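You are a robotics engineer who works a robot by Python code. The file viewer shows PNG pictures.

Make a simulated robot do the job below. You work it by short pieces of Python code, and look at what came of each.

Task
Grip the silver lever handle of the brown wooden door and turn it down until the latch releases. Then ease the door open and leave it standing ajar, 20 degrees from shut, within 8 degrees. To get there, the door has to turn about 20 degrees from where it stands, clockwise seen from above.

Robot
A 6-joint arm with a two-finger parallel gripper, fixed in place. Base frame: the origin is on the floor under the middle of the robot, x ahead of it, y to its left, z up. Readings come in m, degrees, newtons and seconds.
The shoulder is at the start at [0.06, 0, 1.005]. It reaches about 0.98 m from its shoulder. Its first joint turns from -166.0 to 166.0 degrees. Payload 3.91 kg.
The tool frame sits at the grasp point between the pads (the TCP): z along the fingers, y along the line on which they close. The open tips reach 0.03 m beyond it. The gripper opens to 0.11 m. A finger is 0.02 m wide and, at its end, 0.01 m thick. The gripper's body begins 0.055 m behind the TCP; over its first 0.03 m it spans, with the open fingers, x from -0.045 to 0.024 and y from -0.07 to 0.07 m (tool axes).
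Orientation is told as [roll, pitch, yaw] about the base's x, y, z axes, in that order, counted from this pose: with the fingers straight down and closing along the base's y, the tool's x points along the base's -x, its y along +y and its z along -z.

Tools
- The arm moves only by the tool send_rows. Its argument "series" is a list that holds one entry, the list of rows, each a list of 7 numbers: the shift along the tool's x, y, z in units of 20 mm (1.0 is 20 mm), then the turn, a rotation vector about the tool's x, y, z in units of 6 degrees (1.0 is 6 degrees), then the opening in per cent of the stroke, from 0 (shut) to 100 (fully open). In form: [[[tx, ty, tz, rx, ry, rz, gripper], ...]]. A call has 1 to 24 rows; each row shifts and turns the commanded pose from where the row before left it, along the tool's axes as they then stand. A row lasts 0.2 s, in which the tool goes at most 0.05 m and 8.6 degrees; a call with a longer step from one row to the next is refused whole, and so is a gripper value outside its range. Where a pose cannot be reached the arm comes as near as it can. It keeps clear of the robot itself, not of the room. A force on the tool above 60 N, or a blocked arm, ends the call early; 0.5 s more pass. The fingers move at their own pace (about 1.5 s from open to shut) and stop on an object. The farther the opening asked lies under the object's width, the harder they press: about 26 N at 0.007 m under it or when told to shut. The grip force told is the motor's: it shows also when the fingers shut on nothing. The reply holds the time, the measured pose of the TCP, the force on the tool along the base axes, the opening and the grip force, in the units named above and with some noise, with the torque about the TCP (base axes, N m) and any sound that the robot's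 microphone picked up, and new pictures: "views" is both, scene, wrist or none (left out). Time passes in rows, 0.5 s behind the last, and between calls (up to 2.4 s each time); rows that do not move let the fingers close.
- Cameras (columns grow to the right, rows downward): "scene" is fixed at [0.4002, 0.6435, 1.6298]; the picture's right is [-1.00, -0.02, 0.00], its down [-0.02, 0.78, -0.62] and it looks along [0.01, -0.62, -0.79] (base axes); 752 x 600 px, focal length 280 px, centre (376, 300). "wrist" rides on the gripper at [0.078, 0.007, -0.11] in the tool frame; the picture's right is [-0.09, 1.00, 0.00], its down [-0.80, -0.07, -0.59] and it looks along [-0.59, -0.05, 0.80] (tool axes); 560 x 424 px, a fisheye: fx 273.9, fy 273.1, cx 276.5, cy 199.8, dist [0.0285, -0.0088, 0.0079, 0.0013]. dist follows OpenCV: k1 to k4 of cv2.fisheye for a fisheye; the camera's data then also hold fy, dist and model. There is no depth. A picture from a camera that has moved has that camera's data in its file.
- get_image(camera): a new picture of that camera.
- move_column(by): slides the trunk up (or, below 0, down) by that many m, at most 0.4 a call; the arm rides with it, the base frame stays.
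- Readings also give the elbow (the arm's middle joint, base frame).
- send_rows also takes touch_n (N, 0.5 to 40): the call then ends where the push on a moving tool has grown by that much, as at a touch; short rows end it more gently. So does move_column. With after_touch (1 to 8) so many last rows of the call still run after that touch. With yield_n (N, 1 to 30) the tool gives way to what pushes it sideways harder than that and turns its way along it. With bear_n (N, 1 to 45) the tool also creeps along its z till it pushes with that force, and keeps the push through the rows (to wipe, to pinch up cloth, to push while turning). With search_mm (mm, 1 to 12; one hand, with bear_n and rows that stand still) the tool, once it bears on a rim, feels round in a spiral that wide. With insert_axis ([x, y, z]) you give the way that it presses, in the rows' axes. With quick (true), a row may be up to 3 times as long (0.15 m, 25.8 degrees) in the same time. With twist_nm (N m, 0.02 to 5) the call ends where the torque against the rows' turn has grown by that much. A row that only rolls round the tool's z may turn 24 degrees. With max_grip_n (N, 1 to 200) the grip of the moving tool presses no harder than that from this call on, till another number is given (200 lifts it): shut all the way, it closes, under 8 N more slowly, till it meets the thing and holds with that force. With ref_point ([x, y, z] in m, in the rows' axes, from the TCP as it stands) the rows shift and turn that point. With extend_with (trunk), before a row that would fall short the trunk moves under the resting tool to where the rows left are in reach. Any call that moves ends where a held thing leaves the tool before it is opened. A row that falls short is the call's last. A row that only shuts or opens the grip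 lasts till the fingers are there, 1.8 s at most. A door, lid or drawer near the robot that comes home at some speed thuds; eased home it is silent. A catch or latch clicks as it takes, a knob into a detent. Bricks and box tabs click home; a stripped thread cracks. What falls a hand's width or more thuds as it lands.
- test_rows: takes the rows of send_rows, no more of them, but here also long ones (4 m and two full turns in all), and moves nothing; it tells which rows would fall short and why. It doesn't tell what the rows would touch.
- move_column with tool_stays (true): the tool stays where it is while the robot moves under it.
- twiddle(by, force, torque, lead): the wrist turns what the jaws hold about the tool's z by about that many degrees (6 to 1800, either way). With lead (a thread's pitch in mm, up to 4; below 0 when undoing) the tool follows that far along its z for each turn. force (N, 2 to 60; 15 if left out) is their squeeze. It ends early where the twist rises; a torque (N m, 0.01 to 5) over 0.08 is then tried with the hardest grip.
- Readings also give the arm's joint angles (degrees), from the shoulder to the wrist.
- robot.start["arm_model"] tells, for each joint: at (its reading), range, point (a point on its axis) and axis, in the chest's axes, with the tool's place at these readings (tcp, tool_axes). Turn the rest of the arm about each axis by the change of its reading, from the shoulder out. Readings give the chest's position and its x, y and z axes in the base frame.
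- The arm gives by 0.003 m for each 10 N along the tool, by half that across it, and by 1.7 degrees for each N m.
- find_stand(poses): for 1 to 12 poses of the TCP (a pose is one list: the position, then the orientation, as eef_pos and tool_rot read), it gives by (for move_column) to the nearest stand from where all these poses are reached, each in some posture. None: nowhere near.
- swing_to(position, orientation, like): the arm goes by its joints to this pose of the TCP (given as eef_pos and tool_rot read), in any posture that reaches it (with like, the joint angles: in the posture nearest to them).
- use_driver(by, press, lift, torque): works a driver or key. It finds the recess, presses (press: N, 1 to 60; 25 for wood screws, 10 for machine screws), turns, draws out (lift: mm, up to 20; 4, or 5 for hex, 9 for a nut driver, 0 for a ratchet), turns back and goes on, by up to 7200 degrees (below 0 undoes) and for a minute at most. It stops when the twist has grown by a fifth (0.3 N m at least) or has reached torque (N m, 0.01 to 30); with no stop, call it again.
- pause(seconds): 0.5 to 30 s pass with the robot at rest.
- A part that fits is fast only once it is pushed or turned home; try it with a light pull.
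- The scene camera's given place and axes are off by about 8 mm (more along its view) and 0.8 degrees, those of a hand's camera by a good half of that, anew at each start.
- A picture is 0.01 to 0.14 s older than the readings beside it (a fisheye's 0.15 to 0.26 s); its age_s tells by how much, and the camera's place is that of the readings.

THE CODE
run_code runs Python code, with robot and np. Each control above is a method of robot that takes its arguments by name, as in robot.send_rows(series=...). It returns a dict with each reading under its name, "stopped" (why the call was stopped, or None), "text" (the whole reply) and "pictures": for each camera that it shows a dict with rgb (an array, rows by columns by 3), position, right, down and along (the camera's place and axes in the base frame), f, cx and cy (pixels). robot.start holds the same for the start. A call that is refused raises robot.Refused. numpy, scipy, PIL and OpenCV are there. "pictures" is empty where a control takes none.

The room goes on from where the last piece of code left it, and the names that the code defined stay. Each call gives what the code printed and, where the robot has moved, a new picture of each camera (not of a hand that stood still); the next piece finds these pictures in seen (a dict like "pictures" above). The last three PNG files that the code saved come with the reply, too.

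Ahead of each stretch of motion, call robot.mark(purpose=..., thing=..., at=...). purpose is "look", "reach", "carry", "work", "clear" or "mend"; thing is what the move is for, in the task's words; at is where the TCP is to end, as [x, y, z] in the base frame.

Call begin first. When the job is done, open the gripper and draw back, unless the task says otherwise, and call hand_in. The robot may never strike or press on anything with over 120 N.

Request:
begin()

```text
The code runs in /workdir/runs/start0.
clock: 0.0
eef_pos: [0.3626, -0.4084, 1.1361]
tool_rot: [-0.1, 0.0, 0.2]
wrist_force: [0.2, 0.1, 0.4]
torque: [-0.01, 0.0, -0.03]
gripper_width: 0.1099
finger_force: 0.1
joint angles: [53.6, 14.7, 0.0, 87.5, 0.0, 77.8, -53.6]
elbow: [0.1401, -0.1138, 1.3839]
trunk travel left (down, up): [-0.43, 0.18]
chest position: [-0.0, 0.0003, 1.0043]
chest axes: [[1.0, 0.0005, -0.0001], [-0.0005, 1.0, 0.0], [0.0001, 0.0, 1.0]]
at 0 s; pictures: scene, wrist
```

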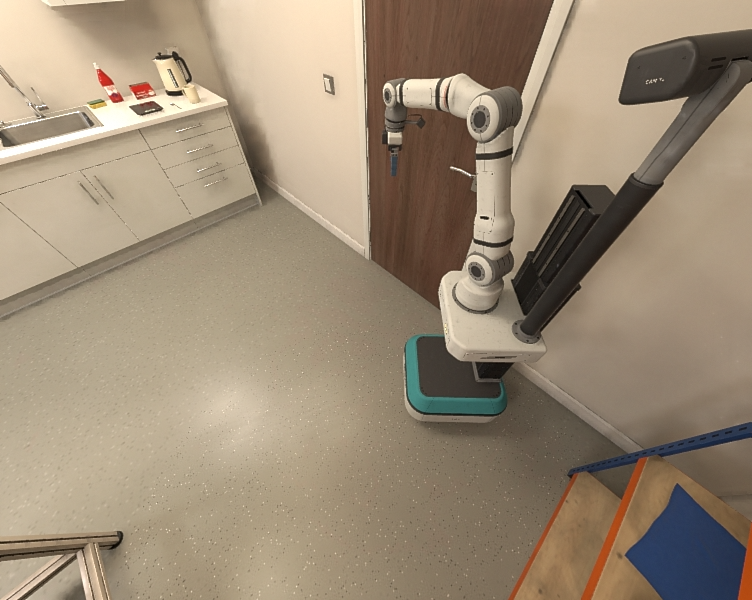

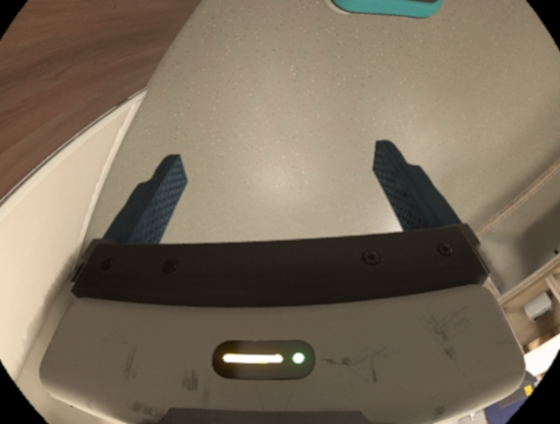

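```python
import numpy as np, cv2
from PIL import Image
s=robot.start
for k,v in s.items():
    if k!='pictures': print(k,':',v)
for c,p in s['pictures'].items():
    print(c,{k:v for k,v in p.items() if k!='rgb'})
im=s['pictures']['scene']['rgb']
Image.fromarray(im[0:340,330:600]).resize((1080,1360),Image.LANCZOS).save('a.png')
Image.fromarray(im[140:220,430:510]).resize((960,960),Image.BICUBIC).save('b.png')
```

```text
stopped : None
text : clock: 0.0
eef_pos: [0.3626, -0.4084, 1.1361]
tool_rot: [-0.1, 0.0, 0.2]
wrist_force: [0.2, 0.1, 0.4]
torque: [-0.01, 0.0, -0.03]
gripper_width: 0.1099
finger_force: 0.1
joint angles: [53.6, 14.7, 0.0, 87.5, 0.0, 77.8, -53.6]
elbow: [0.1401, -0.1138, 1.3839]
trunk travel left (down, up): [-0.43, 0.18]
chest position: [-0.0, 0.0003, 1.0043]
chest axes: [[1.0, 0.0005, -0.0001], [-0.0005, 1.0, 0.0], [0.0001, 0.0, 1.0]]
clock : 0.0
eef_pos : [0.3626, -0.4084, 1.1361]
tool_rot : [-0.1, 0.0, 0.2]
wrist_force : [0.2, 0.1, 0.4]
torque : [-0.01, 0.0, -0.03]
gripper_width : 0.1099
finger_force : 0.1
joint angles : [53.6, 14.7, 0.0, 87.5, 0.0, 77.8, -53.6]
elbow : [0.1401, -0.1138, 1.3839]
trunk travel left (down, up) : [-0.43, 0.18]
chest position : [-0.0, 0.0003, 1.0043]
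chest axes : [[1.0, 0.0005, -0.0001], [-0.0005, 1.0, 0.0], [0.0001, 0.0, 1.0]]
arm_model : {'at': [53.58, 14.7, 0.0, 87.5, 0.0, 77.81, -53.6], 'range': [[-164.0, 164.0], [-84.0, 118.0], [0.0, 0.0], [2.0, 147.0], [-164.0, 164.0], [-115.0, 115.0], [-172.0, 172.0]], 'point': [[0.06, 0.0, -0.1598], [0.0599, 0.0, 0.0002], [0.078, -0.0245, 0.1162], [0.1419, -0.1111, 0.3775], [0.2153, -0.2106, 0.3894], [0.3613, -0.4085, 0.3363], [0.3613, -0.4085, 0.2663]], 'axis': [[0.0001, 0.0, -1.0], [0.8047, 0.5937, 0.0], [0.0, 0.0, 0.0], [0.8047, 0.5937, 0.0], [0.5803, -0.7865, -0.2112], [0.8047, 0.5937, 0.0], [0.0, 0.0, -1.0]], 'slides': [False, False, False, False, False, False, False], 'tcp': [0.3613, -0.4085, 0.1313], 'tool_axes': [[-1.0, -0.0004, 0.0], [-0.0004, 1.0, 0.0], [0.0, 0.0, -1.0]]}
scene {'position': array([0.4002, 0.6435, 1.6298]), 'right': array([-0.9997, -0.0239,  0.    ]), 'down': array([-0.0188,  0.7849, -0.6193]), 'along': array([ 0.0148, -0.6191, -0.7852]), 'f': 280.4, 'cx': 376.0, 'cy': 300.0, 'age_s': 0.074}
wrist {'position': array([ 0.2844, -0.4   ,  1.2453]), 'right': array([0.0865, 0.9963, 0.0014]), 'down': array([ 0.8012, -0.0704,  0.5942]), 'along': array([ 0.592 , -0.0503, -0.8043]), 'f': 273.9, 'cx': 276.5, 'cy': 199.8, 'fy': 273.1, 'dist': array([ 0.0285, -0.0088,  0.0079,  0.0013]), 'model': 'fisheye', 'age_s': 0.203}
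at 0 s; pictures: a.png, b.png
```

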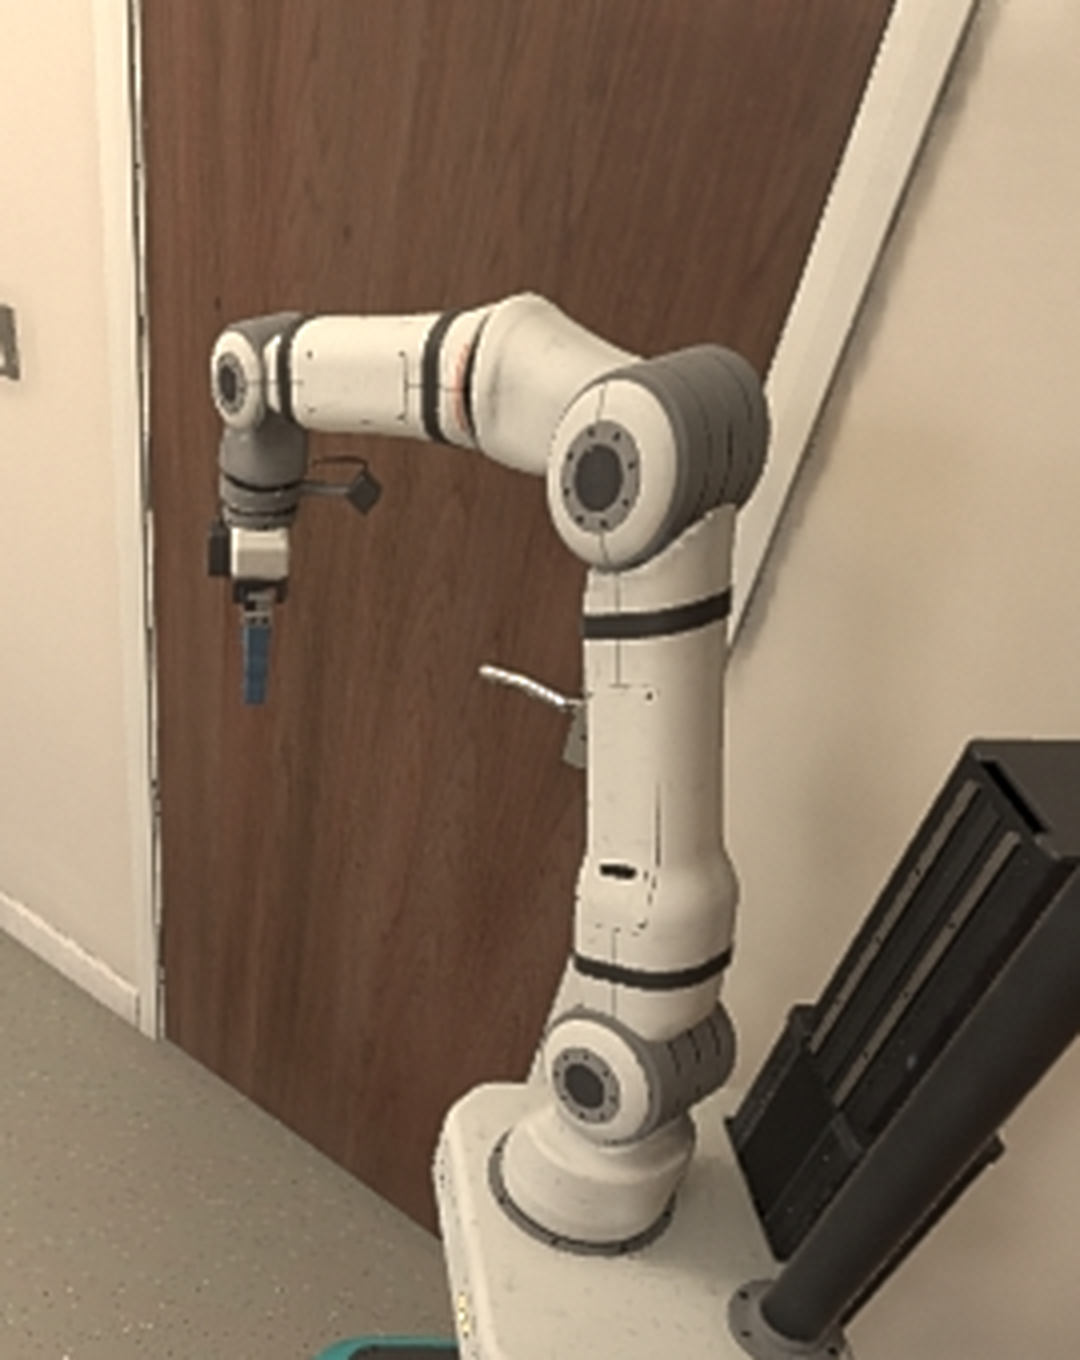

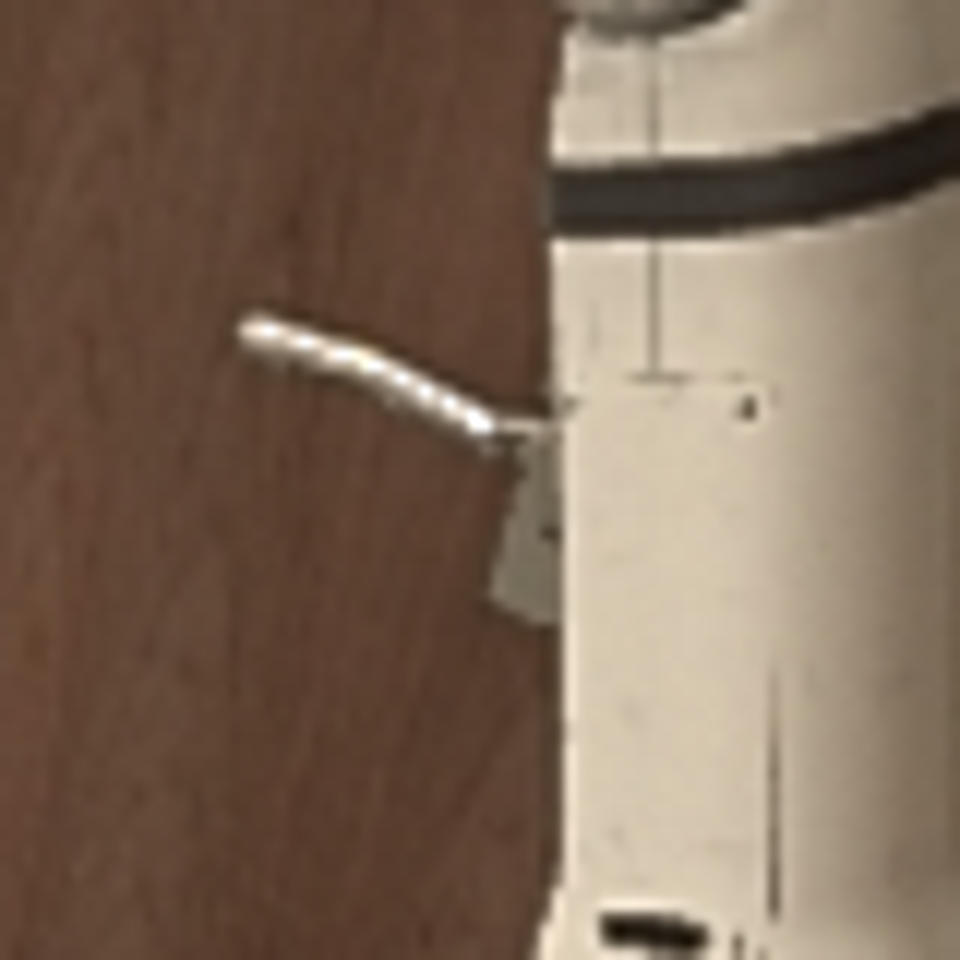

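```python
from scipy.spatial.transform import Rotation as Rot
def ray(p,u,v):
    if p.get('model')=='fisheye':
        K=np.array([[p['f'],0,p['cx']],[0,p['fy'],p['cy']],[0,0,1]])
        xd=(u-p['cx'])/p['f']; yd=(v-p['cy'])/p['fy']; td=np.hypot(xd,yd); k=p['dist']
        t=td
        for _ in range(30):
            t=t-(t*(1+k[0]*t**2+k[1]*t**4+k[2]*t**6+k[3]*t**8)-td)/(1+3*k[0]*t**2+5*k[1]*t**4+7*k[2]*t**6+9*k[3]*t**8)
        c=np.array([np.sin(t)*xd/td,np.sin(t)*yd/td,np.cos(t)])
    else:
        c=np.array([(u-p['cx'])/p['f'],(v-p['cy'])/p['f'],1])
    d=c[0]*p['right']+c[1]*p['down']+c[2]*p['along']
    return d/np.linalg.norm(d)
def proj(p,X):
    d=np.array(X)-p['position']; c=np.array([d@p['right'],d@p['down'],d@p['along']])
    if p.get('model')=='fisheye':
        r=np.hypot(c[0],c[1]); t=np.arctan2(r,c[2]);k=p['dist']
        td=t*(1+k[0]*t**2+k[1]*t**4+k[2]*t**6+k[3]*t**8)
        return np.array([p['cx']+p['f']*td*c[0]/r,p['cy']+p['fy']*td*c[1]/r])
    return np.array([p['cx']+p['f']*c[0]/c[2],p['cy']+p['f']*c[1]/c[2]])
def hit(p,u,v,P0,n):
    d=ray(p,u,v); return p['position']+d*((np.array(P0)-p['position'])@n)/(d@n)
S0=s['pictures']['scene']; W0=s['pictures']['wrist']
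Z=np.array([0,0,1.])
for uv in [(370.5,259.5),(405,284.5),(439,309),(364,257),(330,232),(270,187),(520,372),(600,432),(640,458)]:
    print(uv,hit(S0,*uv,[0,0,0],Z).round(3))
for uv in [(146,88),(170,43),(201,0)]:
    print('w',uv,hit(W0,*uv,[0,0,0],Z).round(3))
print(proj(S0,s['eef_pos']))
Image.fromarray(im[200:330,330:460]).resize((1040,1040),Image.BICUBIC).save('a.png')
Image.fromarray(W0['rgb'][0:240,0:280]).resize((1120,960),Image.BICUBIC).save('b.png')
Image.fromarray(im[0:200,340:400]).resize((420,1400),Image.BICUBIC).save('c.png')
```

```text
(370.5, 259.5) [ 0.487 -1.071  0.   ]
(405, 284.5) [ 0.21 -0.8  -0.  ]
(439, 309) [-0.026 -0.57   0.   ]
(364, 257) [ 0.543 -1.1    0.   ]
(330, 232) [ 0.871 -1.424  0.   ]
(270, 187) [ 1.618 -2.175  0.   ]
(520, 372) [-0.469 -0.098  0.   ]
(600, 432) [-0.8    0.237  0.   ]
(640, 458) [-0.946  0.357  0.   ]
w (146, 88) [ 0.481 -1.043  0.   ]
w (170, 43) [ 0.295 -0.874  0.   ]
w (201, 0) [ 0.132 -0.703  0.   ]
[392.93997196 159.79541051]
at 0 s; pictures: a.png, b.png, c.png
```

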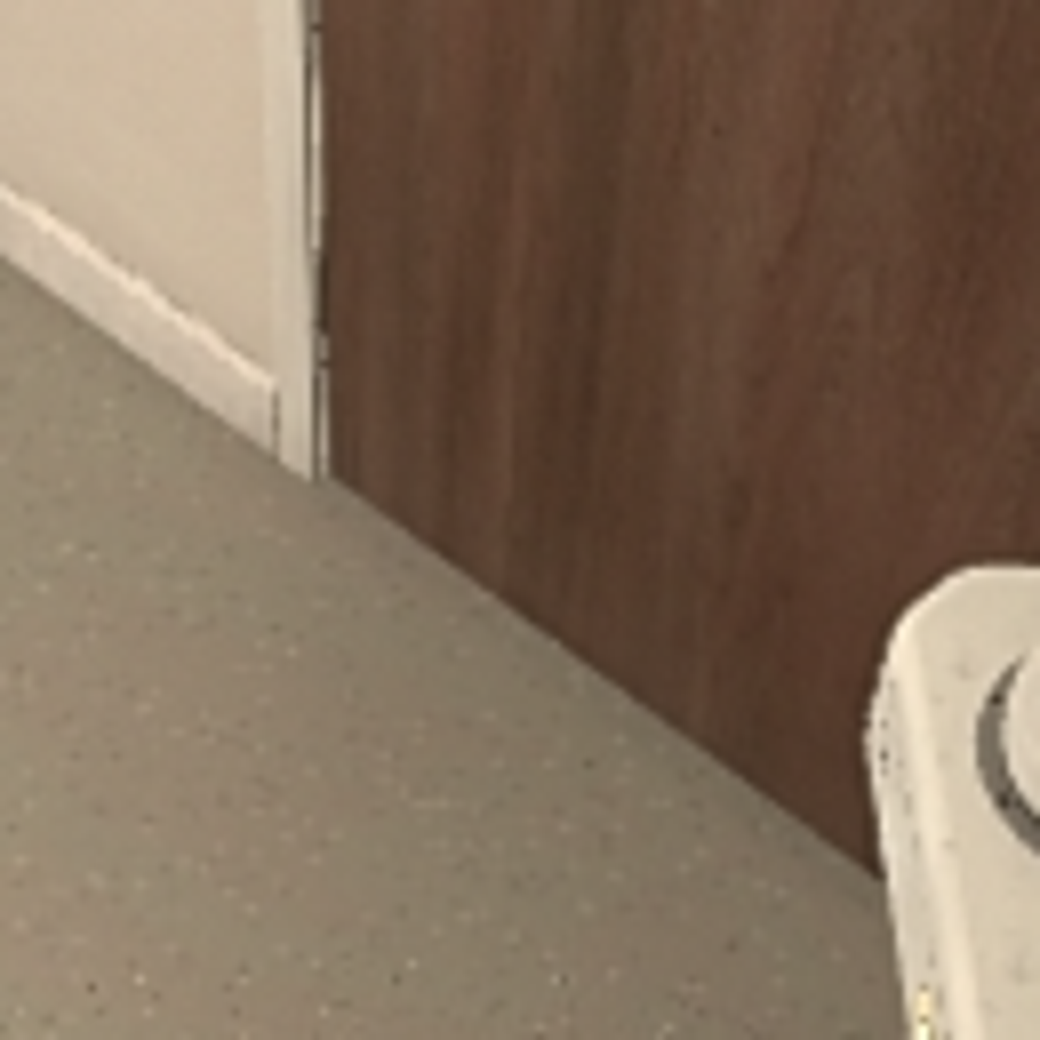

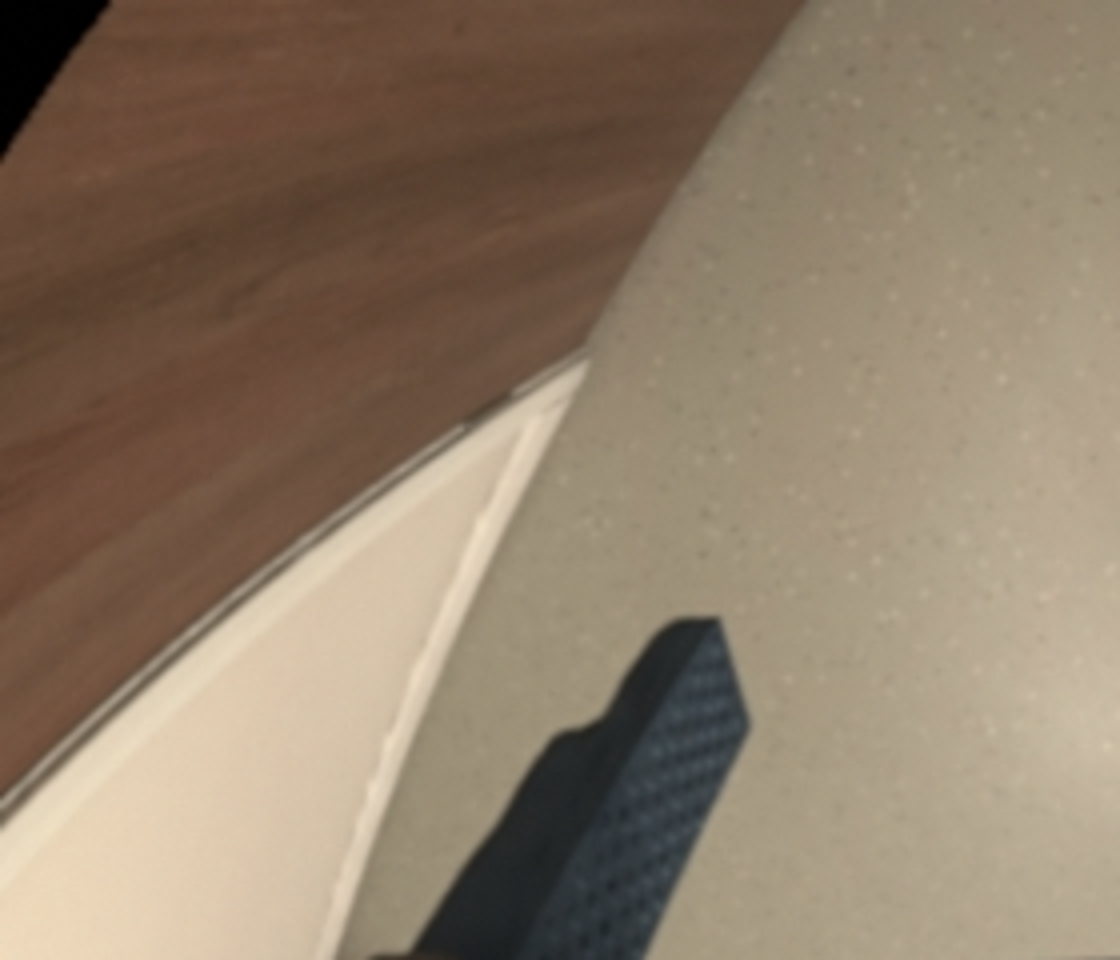

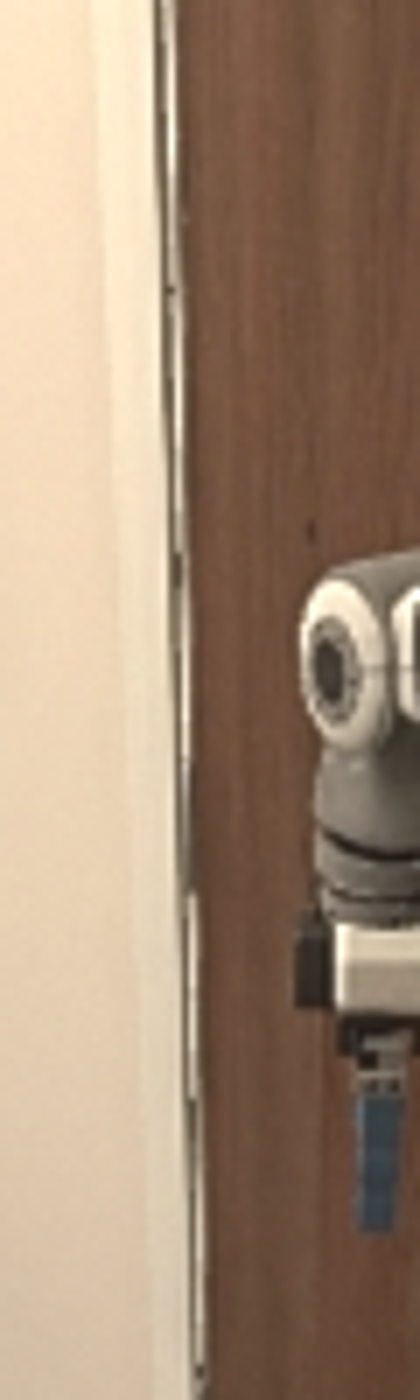

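```python
H=np.array([0.482,-1.052,0]); e=np.array([-0.7155,0.6986,0]); n=np.array([0.6986,0.7155,0])
def dc(X): 
    d=np.array(X)-H; return np.array([d@e,d@n,d[2]]).round(3)
for off in (0.04,0.05,0.06):
  for uv in [(450,167),(460,169.6),(470.5,175.3)]:
    X=hit(S0,*uv,H+off*n,n); print(off,uv,X.round(3),dc(X))
for uv in [(471,189.5),(476,192),(553,0),(521.5,95),(366,0),(370.5,259.5),(575,0),(513,160),(367,117)]:
    X=hit(S0,*uv,H,n); print(uv,X.round(3),dc(X))
for z in (0,0.2,0.3):
  print(z,[hit(S0,*uv,[0,0,z],Z).round(3) for uv in [(408,337),(408,410),(505,412),(440,335)]])
for z in (0.8,0.845):
  print(z,[hit(S0,*uv,[0,0,z],Z).round(3) for uv in [(446,272),(452,352),(545,350)]])
am=s['arm_model']
def fk(q,chest=np.array([0,0,1.0043]),links=False):
    T=np.eye(4); pts=[]
    for i in range(7):
        a=np.array(am['axis'][i]); p=np.array(am['point'][i])
        pts.append((T@np.r_[p,1])[:3]+chest)
        if np.linalg.norm(a)<1e-6: continue
        R=Rot.from_rotvec(a/np.linalg.norm(a)*np.radians(q[i]-am['at'][i])).as_matrix()
        M=np.eye(4);M[:3,:3]=R;M[:3,3]=p-R@p
        T=T@M
    P=(T@np.r_[am['tcp'],1])[:3]+chest; R=T[:3,:3]@np.array(am['tool_axes']).T
    return (P,R,pts) if links else (P,R)
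R0=np.diag([-1.,1,-1])
def rpy2R(r): return Rot.from_euler('xyz',r,degrees=True).as_matrix()@R0
def R2rpy(R): return Rot.from_matrix(R@R0.T).as_euler('xyz',degrees=True)
print(fk(s['joint angles']),rpy2R(s['tool_rot']))
Image.fromarray(im[230:450,380:620]).resize((1200,1100),Image.BICUBIC).save('a.png')
```

```text
0.04 (450, 167) [ 0.096 -0.619  1.008] [0.578 0.04  1.008]
0.04 (460, 169.6) [ 0.059 -0.583  1.015] [0.631 0.04  1.015]
0.04 (470.5, 175.3) [ 0.019 -0.544  1.01 ] [0.687 0.04  1.01 ]
0.05 (450, 167) [ 0.099 -0.608  1.013] [0.584 0.05  1.013]
0.05 (460, 169.6) [ 0.062 -0.572  1.02 ] [0.636 0.05  1.02 ]
0.05 (470.5, 175.3) [ 0.022 -0.533  1.015] [0.692 0.05  1.015]
0.06 (450, 167) [ 0.102 -0.597  1.019] [0.59  0.06  1.019]
0.06 (460, 169.6) [ 0.065 -0.561  1.026] [0.641 0.06  1.026]
0.06 (470.5, 175.3) [ 0.025 -0.522  1.021] [0.697 0.06  1.021]
(471, 189.5) [-0.01  -0.571  0.928] [ 0.688 -0.     0.928]
(476, 192) [-0.03  -0.552  0.927] [ 0.715 -0.     0.927]
(553, 0) [-0.068 -0.515  1.533] [ 0.769 -0.     1.533]
(521.5, 95) [-0.07  -0.513  1.311] [ 0.772 -0.     1.311]
(366, 0) [ 0.482 -1.052  1.487] [-0.    -0.     1.487]
(370.5, 259.5) [ 0.486 -1.056  0.014] [-0.006  0.     0.014]
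(575, 0) [-0.11  -0.474  1.537] [ 0.828 -0.     1.537]
(513, 160) [-0.108 -0.476  1.109] [ 0.825 -0.     1.109]
(367, 117) [ 0.489 -1.059  1.056] [-0.01  -0.     1.056]
0 [array([ 0.209, -0.331,  0.   ]), array([0.231, 0.146, 0.   ]), array([-0.314,  0.144,  0.   ]), array([-0.007, -0.352,  0.   ])]
0.2 [array([ 0.232, -0.211,  0.2  ]), array([0.252, 0.207, 0.2  ]), array([-0.227,  0.205,  0.2  ]), array([ 0.043, -0.229,  0.2  ])]
0.3 [array([ 0.244, -0.151,  0.3  ]), array([0.262, 0.237, 0.3  ]), array([-0.183,  0.236,  0.3  ]), array([ 0.068, -0.168,  0.3  ])]
0.8 [array([ 0.133, -0.163,  0.8  ]), array([0.161, 0.201, 0.8  ]), array([-0.147,  0.186,  0.8  ])]
0.845 [array([ 0.148, -0.12 ,  0.845]), array([0.174, 0.225, 0.845]), array([-0.118,  0.211,  0.845])]
(array([ 0.36117862, -0.40863396,  1.13559999]), array([[-1.00000007e+00, -5.09268590e-05,  1.03570044e-04],
       [-5.09414048e-05,  1.00000007e+00, -1.40446369e-04],
       [-1.03562899e-04, -1.40451656e-04, -9.99999985e-01]])) [[-9.99993908e-01 -3.49064610e-03  6.09233293e-06]
 [-3.49065142e-03  9.99992385e-01 -1.74531773e-03]
 [ 0.00000000e+00 -1.74532837e-03 -9.99998477e-01]]
at 0 s; pictures: a.png
```

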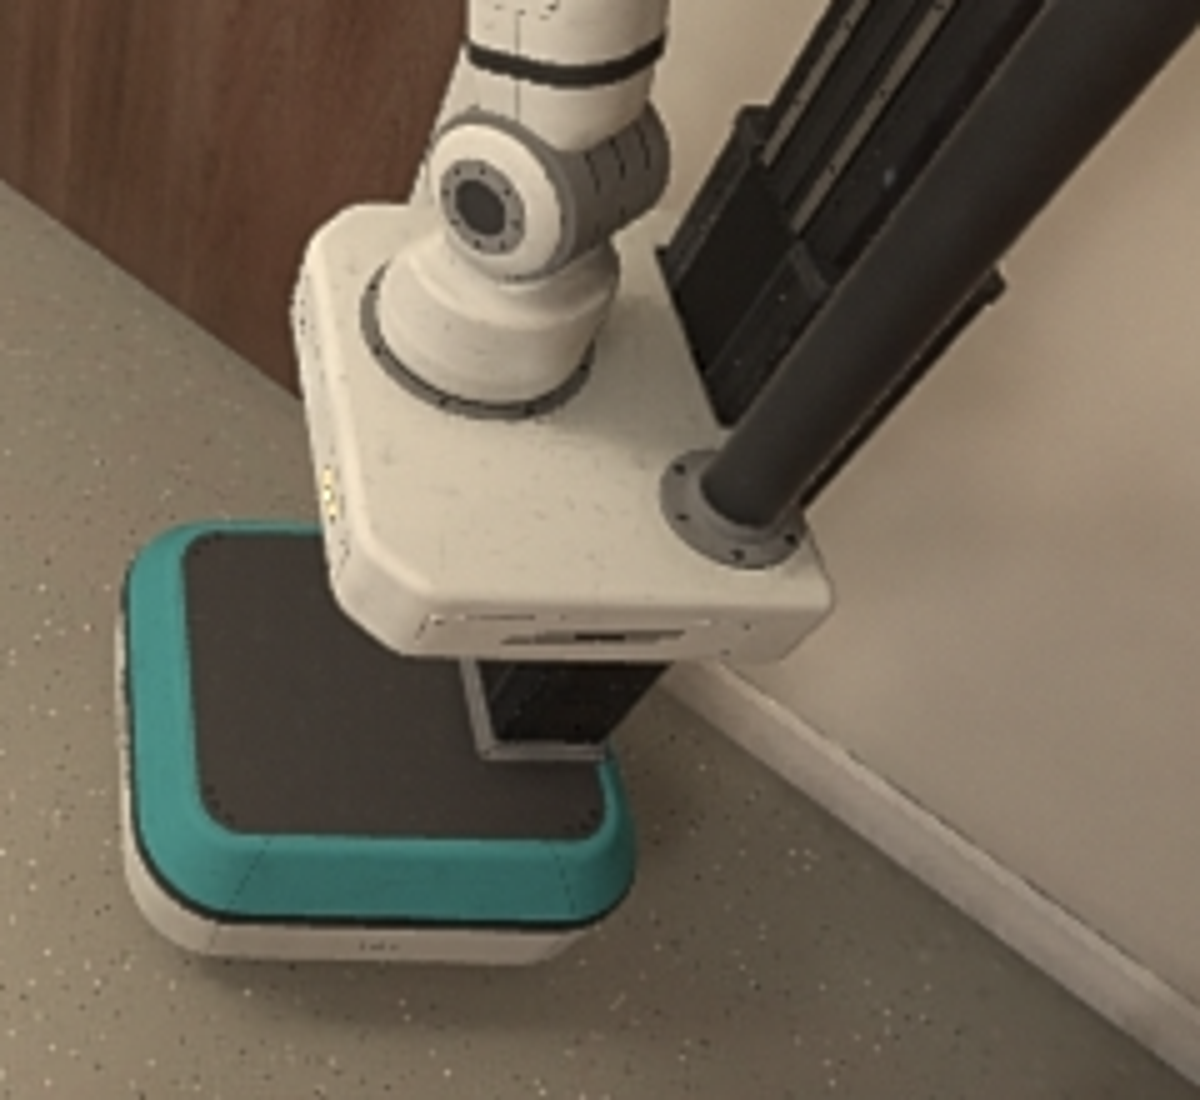

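```python
from scipy.optimize import least_squares
idx=[0,1,3,4,5,6]
def ik(P,R,q0,chest=np.array([0,0,1.0043])):
    def f(x):
        q=np.zeros(7);q[idx]=x
        p,r=fk(q,chest); return np.r_[(p-P)*5,Rot.from_matrix(r@R.T).as_rotvec()]
    r=least_squares(f,np.array(q0)[idx]); q=np.zeros(7);q[idx]=r.x
    return q,np.linalg.norm(r.fun)
def rv(a,deg): return Rot.from_rotvec(np.array(a)/np.linalg.norm(a)*np.radians(deg)).as_matrix()
def rows_from(P0,Rs,poses,grips):
    rows=[];P=np.array(P0);R=Rs
    for (p,r),g in zip(poses,grips):
        rows.append([*(R.T@(p-P)/0.02),*(np.degrees(Rot.from_matrix(R.T@r).as_rotvec())/6),g]);P=p;R=r
    return [[float(x) for x in r] for r in rows]
def ease(N):
    t=np.arange(1,N+1)/N; return t*t*(3-2*t)
def line(P0,Ra,P1,Rb,N,ts=None):
    w=Rot.from_matrix(Rb@Ra.T).as_rotvec()
    return [(P0+(P1-P0)*t,Rot.from_rotvec(w*t).as_matrix()@Ra) for t in (ease(N) if ts is None else ts)]
e/=np.linalg.norm(e); n/=np.linalg.norm(n)
G=H+0.625*e+0.05*n+1.017*Z; PV=H+0.70*e+1.015*Z
Ps=np.array(s['eef_pos']);Rs=rpy2R(s['tool_rot'])
for name,Rg in (('B',np.c_[e,-Z,-n]),('A',np.c_[-e,Z,-n])):
    poses=line(Ps,Rs,G+0.14*n,Rg,8)+[(G,Rg)]
    for th in (20,45):
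        Rl=rv(n,th); poses.append((PV+Rl@(G-PV),Rl@Rg))
    for ph,th in ((4,45),(10,45),(20,45),(20,0)):
        Rl=rv(n,th); Rd=rv(Z,-ph); poses.append((H+Rd@(PV+Rl@(G-PV)-H),Rd@Rl@Rg))
    poses.append((poses[-1][0]-0.1*poses[-1][1][:,2],poses[-1][1]))
    q=s['joint angles']; print(name)
    for p,r in poses:
        q,err=ik(p,r,q); pts=fk(q,links=True)[2]
        print(p.round(3),q.round(0),round(err,4),'elbow',dc(pts[3]),'wrist',dc(pts[5]))
Rg=np.c_[e,-Z,-n]
rows=rows_from(Ps,Rs,line(Ps,Rs,G+0.14*n,Rg,19),[100]*19)
print(np.abs(np.array(rows)).max(0))
print(robot.test_rows(series=[rows])['text'])
```

```text
B
[ 0.354 -0.411  1.131] [ 53.  13.   0.  90.  -4.  75. -51.] 0.0 elbow [0.909 0.438 1.385] wrist [0.544 0.382 1.335]
[ 0.332 -0.419  1.117] [ 52.  11.   0.  97. -14.  67. -42.] 0.0 elbow [0.927 0.443 1.391] wrist [0.566 0.396 1.316]
[ 0.301 -0.431  1.098] [ 50.   8.   0. 106. -32.  58. -24.] 0.0 elbow [0.943 0.448 1.395] wrist [0.592 0.413 1.278]
[ 0.265 -0.444  1.077] [ 49.   9.   0. 115. -56.  56.   3.] 0.0 elbow [0.941 0.451 1.394] wrist [0.613 0.427 1.219]
[ 0.229 -0.457  1.055] [ 48.  13.   0. 122. -78.  62.  30.] 0.0 elbow [0.912 0.449 1.386] wrist [0.625 0.428 1.15 ]
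[ 0.198 -0.468  1.036] [ 50.  20.   0. 126. -91.  73.  50.] 0.0 elbow [0.866 0.441 1.368] wrist [0.628 0.418 1.083]
[ 0.176 -0.476  1.022] [ 52.  26.   0. 126. -96.  83.  61.] 0.0 elbow [0.828 0.43  1.346] wrist [0.626 0.403 1.035]
[ 0.168 -0.479  1.017] [ 53.  29.   0. 126. -98.  86.  65.] 0.0 elbow [0.813 0.424 1.336] wrist [0.625 0.395 1.017]
[ 0.07  -0.58   1.017] [  71.   32.    0.  118. -113.   78.   63.] 0.0 elbow [0.816 0.349 1.322] wrist [0.625 0.255 1.017]
[ 0.067 -0.577  0.991] [  71.   35.    0.  119. -114.   79.   47.] 0.0 elbow [0.802 0.341 1.309] wrist [0.629 0.255 0.991]
[ 0.055 -0.565  0.963] [  72.   38.    0.  122. -116.   81.   27.] 0.0 elbow [0.792 0.331 1.297] wrist [0.646 0.255 0.963]
[ 0.09  -0.537  0.963] [  65.   38.    0.  122. -106.   84.   25.] 0.0 elbow [0.78  0.359 1.297] wrist [0.626 0.299 0.963]
[ 0.146 -0.498  0.963] [ 56.  39.   0. 119. -92.  89.  23.] 0.0 elbow [0.762 0.399 1.292] wrist [0.591 0.363 0.963]
[ 0.247 -0.449  0.963] [ 44.  44.   0. 107. -72. 100.  17.] 0.0 elbow [0.733 0.459 1.268] wrist [0.519 0.46  0.963]
[ 0.256 -0.467  1.017] [ 45.  39.   0. 103. -74. 102.  55.] 0.0 elbow [0.753 0.455 1.289] wrist [0.5   0.453 1.017]
[ 0.346 -0.424  1.017] [ 35.  44.   0.  95. -68. 109.  52.] 0.0 elbow [0.737 0.505 1.268] wrist [0.466 0.547 1.017]
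A
[ 0.354 -0.411  1.131] [ 53.  17.   0.  86.  -3.  82. -57.] 0.0 elbow [0.889 0.434 1.377] wrist [0.524 0.376 1.335]
[ 0.332 -0.419  1.117] [ 53.  21.   0.  83. -11.  90. -68.] 0.0 elbow [0.862 0.432 1.365] wrist [0.497 0.378 1.314]
[ 0.301 -0.431  1.098] [ 51.  25.   0.  83. -24.  96. -82.] 0.0 elbow [0.834 0.433 1.35 ] wrist [0.474 0.39  1.268]
[ 0.265 -0.444  1.077] [ 49.  28.   0.  90. -41.  97. -96.] 0.0 elbow [0.818 0.438 1.341] wrist [0.474 0.408 1.201]
[ 0.229 -0.457  1.055] [  49.   29.    0.  102.  -59.   93. -107.] 0.0 elbow [0.813 0.441 1.337] wrist [0.507 0.419 1.127]
[ 0.198 -0.468  1.036] [  49.   29.    0.  114.  -77.   89. -112.] 0.0 elbow [0.812 0.438 1.337] wrist [0.559 0.415 1.066]
[ 0.176 -0.476  1.022] [  52.   29.    0.  123.  -92.   87. -114.] 0.0 elbow [0.813 0.429 1.337] wrist [0.606 0.402 1.029]
[ 0.168 -0.479  1.017] [  53.   29.    0.  126.  -98.   86. -115.] 0.0 elbow [0.813 0.424 1.336] wrist [0.625 0.395 1.017]
[ 0.07  -0.58   1.017] [  71.   32.    0.  118. -113.   78. -117.] 0.0 elbow [0.816 0.349 1.322] wrist [0.625 0.255 1.017]
[ 0.067 -0.577  0.991] [  71.   35.    0.  119. -114.   79. -133.] 0.0 elbow [0.802 0.341 1.309] wrist [0.629 0.255 0.991]
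[ 0.055 -0.565  0.963] [  72.   38.    0.  122. -116.   81. -153.] 0.0 elbow [0.792 0.331 1.297] wrist [0.646 0.255 0.963]
[ 0.09  -0.537  0.963] [  65.   38.    0.  122. -106.   84. -155.] 0.0 elbow [0.78  0.359 1.297] wrist [0.626 0.299 0.963]
[ 0.146 -0.498  0.963] [  56.   39.    0.  119.  -92.   89. -157.] 0.0 elbow [0.762 0.399 1.292] wrist [0.591 0.363 0.963]
[ 0.247 -0.449  0.963] [  44.   44.    0.  107.  -72.  100. -163.] 0.0 elbow [0.733 0.459 1.268] wrist [0.519 0.46  0.963]
[ 0.256 -0.467  1.017] [  45.   39.    0.  103.  -74.  102. -125.] 0.0 elbow [0.753 0.455 1.289] wrist [0.5   0.453 1.017]
[ 0.346 -0.424  1.017] [  35.   44.    0.   95.  -68.  109. -128.] 0.0 elbow [0.737 0.505 1.268] wrist [0.466 0.547 1.017]
[  0.59158507   0.22578657   0.78700325   1.11658876   0.4577807
   0.45698242 100.        ]
every row is in reach
at 0 s; pictures: scene, wrist
```

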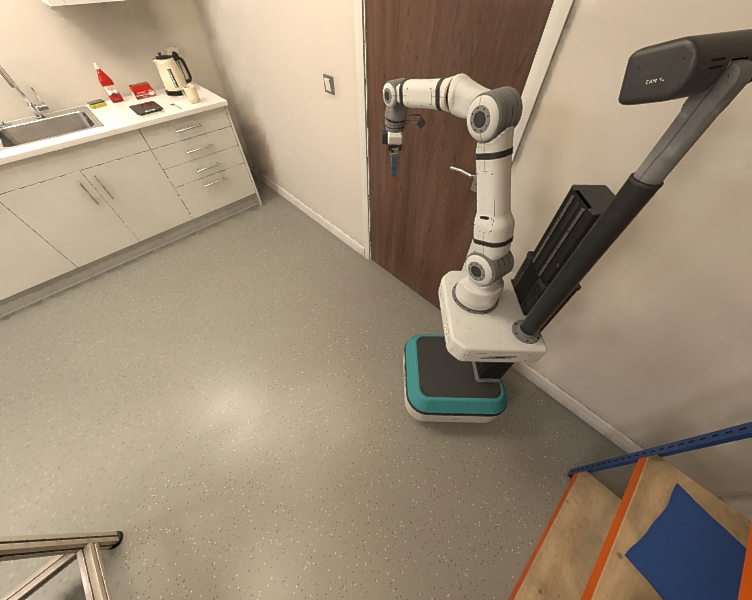

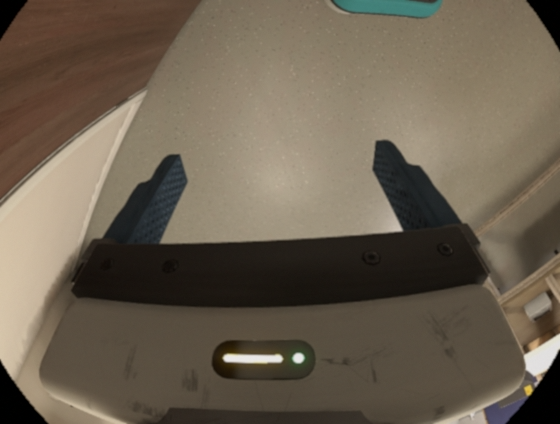

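```python
Pc=G+0.13*n+0.005*e; Rc=Rg.copy()
N=18
rows=rows_from(Ps,Rs,line(Ps,Rs,Pc,Rc,N),list(np.linspace(100,65,N)))
robot.mark(purpose="reach",thing="silver lever handle",at=[float(x) for x in G])
r=robot.send_rows(series=[rows],views='both'); print(r['text'],r['stopped'])
print(Pc,R2rpy(Rc))
W1=robot.get_image(camera='wrist')['pictures']['wrist']; S1=robot.get_image(camera='scene')['pictures']['scene']; r1=r
Image.fromarray(W1['rgb']).resize((1400,1060),Image.BICUBIC).save('a.png')
Image.fromarray(S1['rgb'][120:240,390:510]).resize((1080,1080),Image.BICUBIC).save('b.png')
```

```text
clock: 4.5
eef_pos: [0.1548, -0.4827, 1.0181]
tool_rot: [-89.8, 0.1, -44.6]
wrist_force: [0.1, -0.1, 0.1]
torque: [-0.01, 0.01, -0.03]
gripper_width: 0.0712
finger_force: 0.0
joint angles: [54.6, 28.5, 0.0, 126.9, -99.0, 85.7, 65.6]
elbow: [0.1925, -0.1802, 1.3386]
joints allow a turn about the tool's z of: [100.0, -230.0]
trunk travel left (down, up): [-0.43, 0.18]
chest position: [-0.0001, 0.0003, 1.0044]
chest axes: [[1.0, 0.0004, 0.0], [-0.0004, 1.0, 0.0], [0.0, 0.0, 1.0]] None
[ 0.15698011 -0.48308694  1.017     ] [-90.           0.         -44.31528705]
at 4 s; pictures: scene, wrist, a.png, b.png
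```

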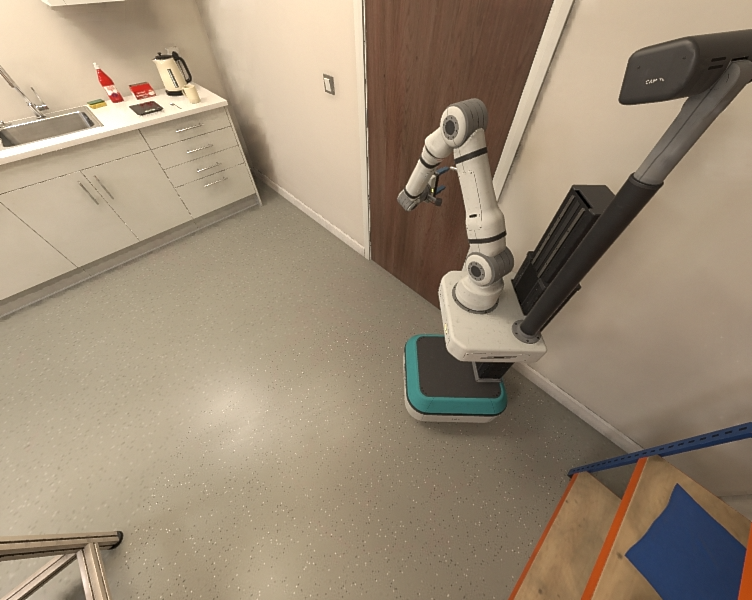

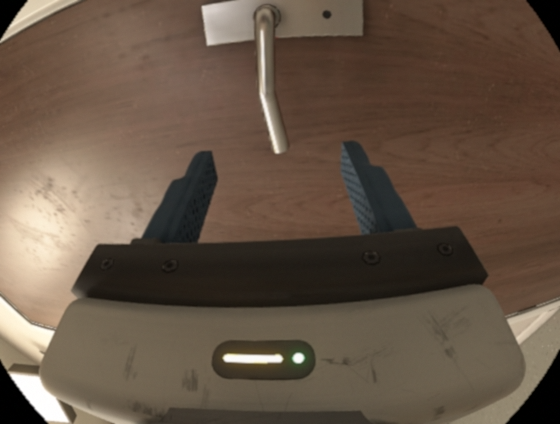

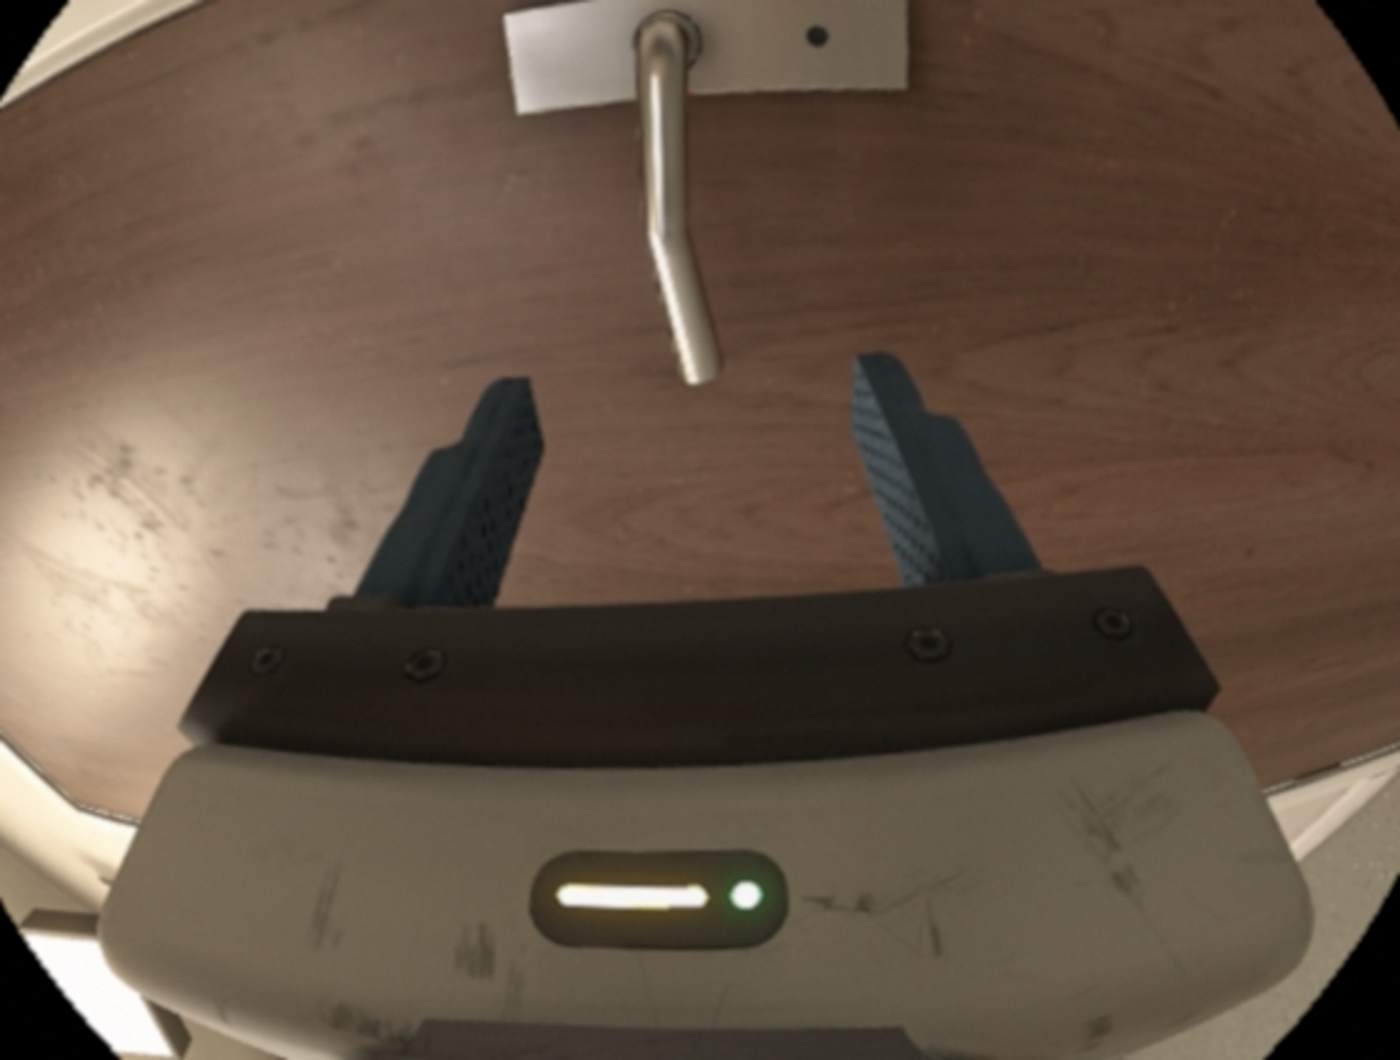

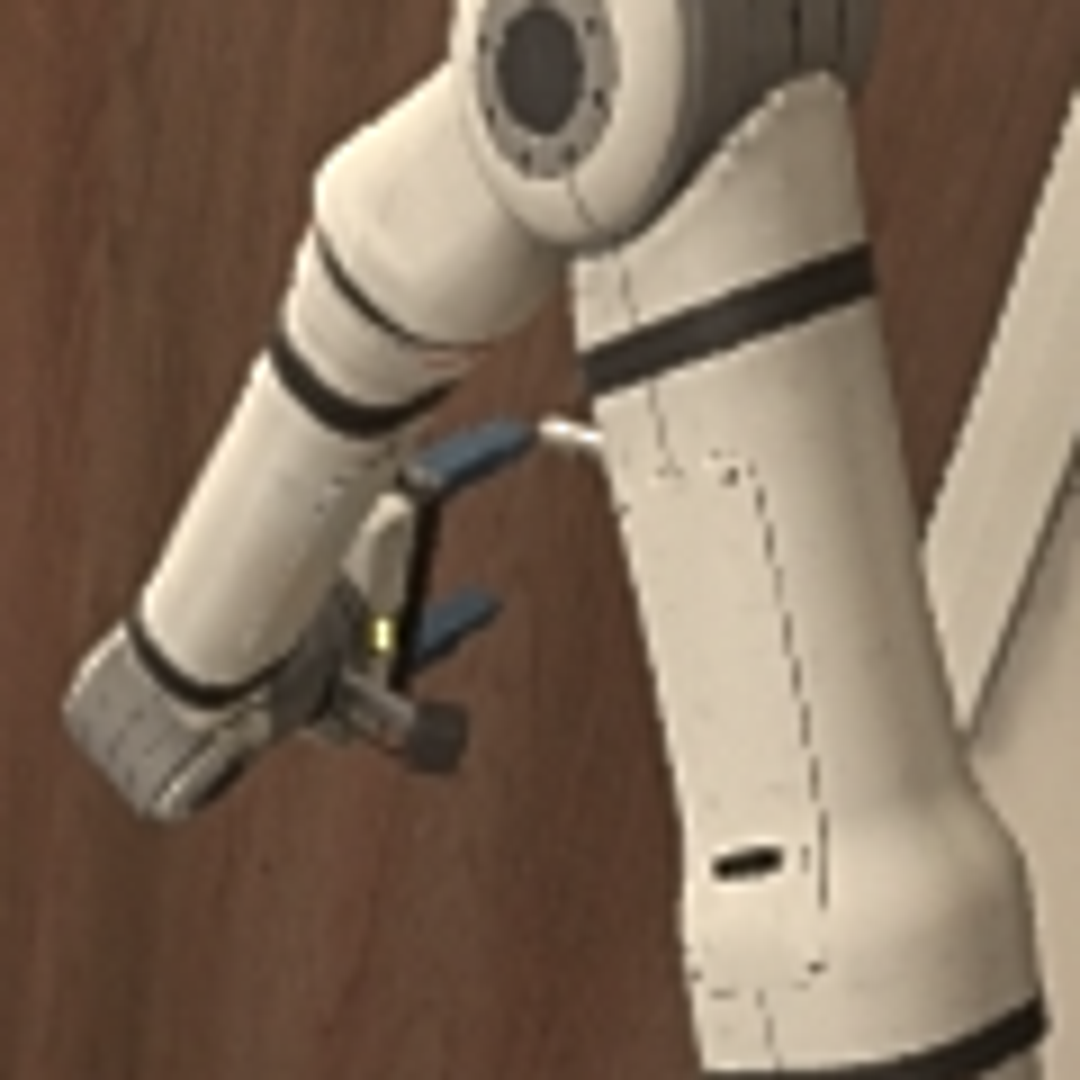

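```python
def tri(obs):
    A=np.zeros((3,3));b=np.zeros(3)
    for p,uv in obs:
        d=ray(p,*uv);M=np.eye(3)-np.outer(d,d);A+=M;b+=M@p['position']
    X=np.linalg.solve(A,b); return X,[ (proj(p,X)-np.array(uv)).round(1) for p,uv in obs]
def overlay(p,pts,box,sc,name):
    x0,y0,x1,y1=box
    a=np.array(Image.fromarray(p['rgb'][y0:y1,x0:x1]).resize((int((x1-x0)*sc),int((y1-y0)*sc)),Image.BICUBIC))
    for X in pts:
        uv=proj(p,X); cv2.circle(a,(int((uv[0]-x0)*sc),int((uv[1]-y0)*sc)),3,(0,255,0),-1)
    if name: Image.fromarray(a).save(name)
    return a
def tips(r):
    P=np.array(r['eef_pos']);R=rpy2R(r['tool_rot']);w=r['gripper_width']/2
    return [P+R@np.array([x,y,0.03]) for x in(-.01,.01) for y in(-w,w)]
a=overlay(S1,tips(r1)+[W1['position']],(420,155,470,215),14,None)
b=overlay(S0,tips(s)+[W0['position']],(380,118,430,178),14,None)
Image.fromarray(np.hstack([a,b])).save('a.png')
overlay(W1,tips(r1)+[np.array(r1['eef_pos'])],(180,0,390,220),5,'b.png')
F={'tip':((701,372),(450.4,167.5)),'kink':((668,235),(459.6,170.2)),'elb':((661,40),(470.8,175.8)),'corner':((907,88),(471,189.6)),'key':((817,35),(475.7,184.3))}
for k,(w,sc) in F.items():
    X,res=tri([(W1,np.array(w)/2.5),(S0,sc)]); print(k,X.round(4),dc(X),res)
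print(dc(W1['position']),dc(r1['eef_pos']))
for uv in [(0,108),(100,50),(215,0),(80,806),(135,823),(1270,790),(1399,742),(0,738)]:
    print(uv,dc(hit(W1,*(np.array(uv)/2.5),H,n)))
```

```text
tip [ 0.0973 -0.5928  1.0176] [0.596 0.06  1.018] [array([-0.3,  3.3]), array([0.7, 0.3])]
kink [ 0.0647 -0.5493  1.0256] [0.65  0.068 1.026] [array([-2.1,  5.7]), array([0.9, 0.8])]
elb [ 0.0258 -0.5001  1.0237] [0.712 0.076 1.024] [array([-5.9,  7.7]), array([0.8, 1.6])]
corner [-0.008  -0.5593  0.9303] [0.695 0.01  0.93 ] [array([-3. ,  1.9]), array([0.1, 0.8])]
key [-0.0155 -0.538   0.9675] [0.715 0.02  0.967] [array([-3.5,  2.9]), array([0.2, 1. ])]
[0.71  0.29  1.012] [0.632 0.179 1.018]
(0, 108) [0.788 0.    1.371]
(100, 50) [ 0.787 -0.     1.285]
(215, 0) [0.784 0.    1.211]
(80, 806) [0.016 0.    1.984]
(135, 823) [0.003 0.    1.861]
(1270, 790) [-0.046  0.     0.312]
(1399, 742) [-0.046 -0.     0.018]
(0, 738) [0.176 0.    2.015]
at 4 s; pictures: a.png, b.png
```

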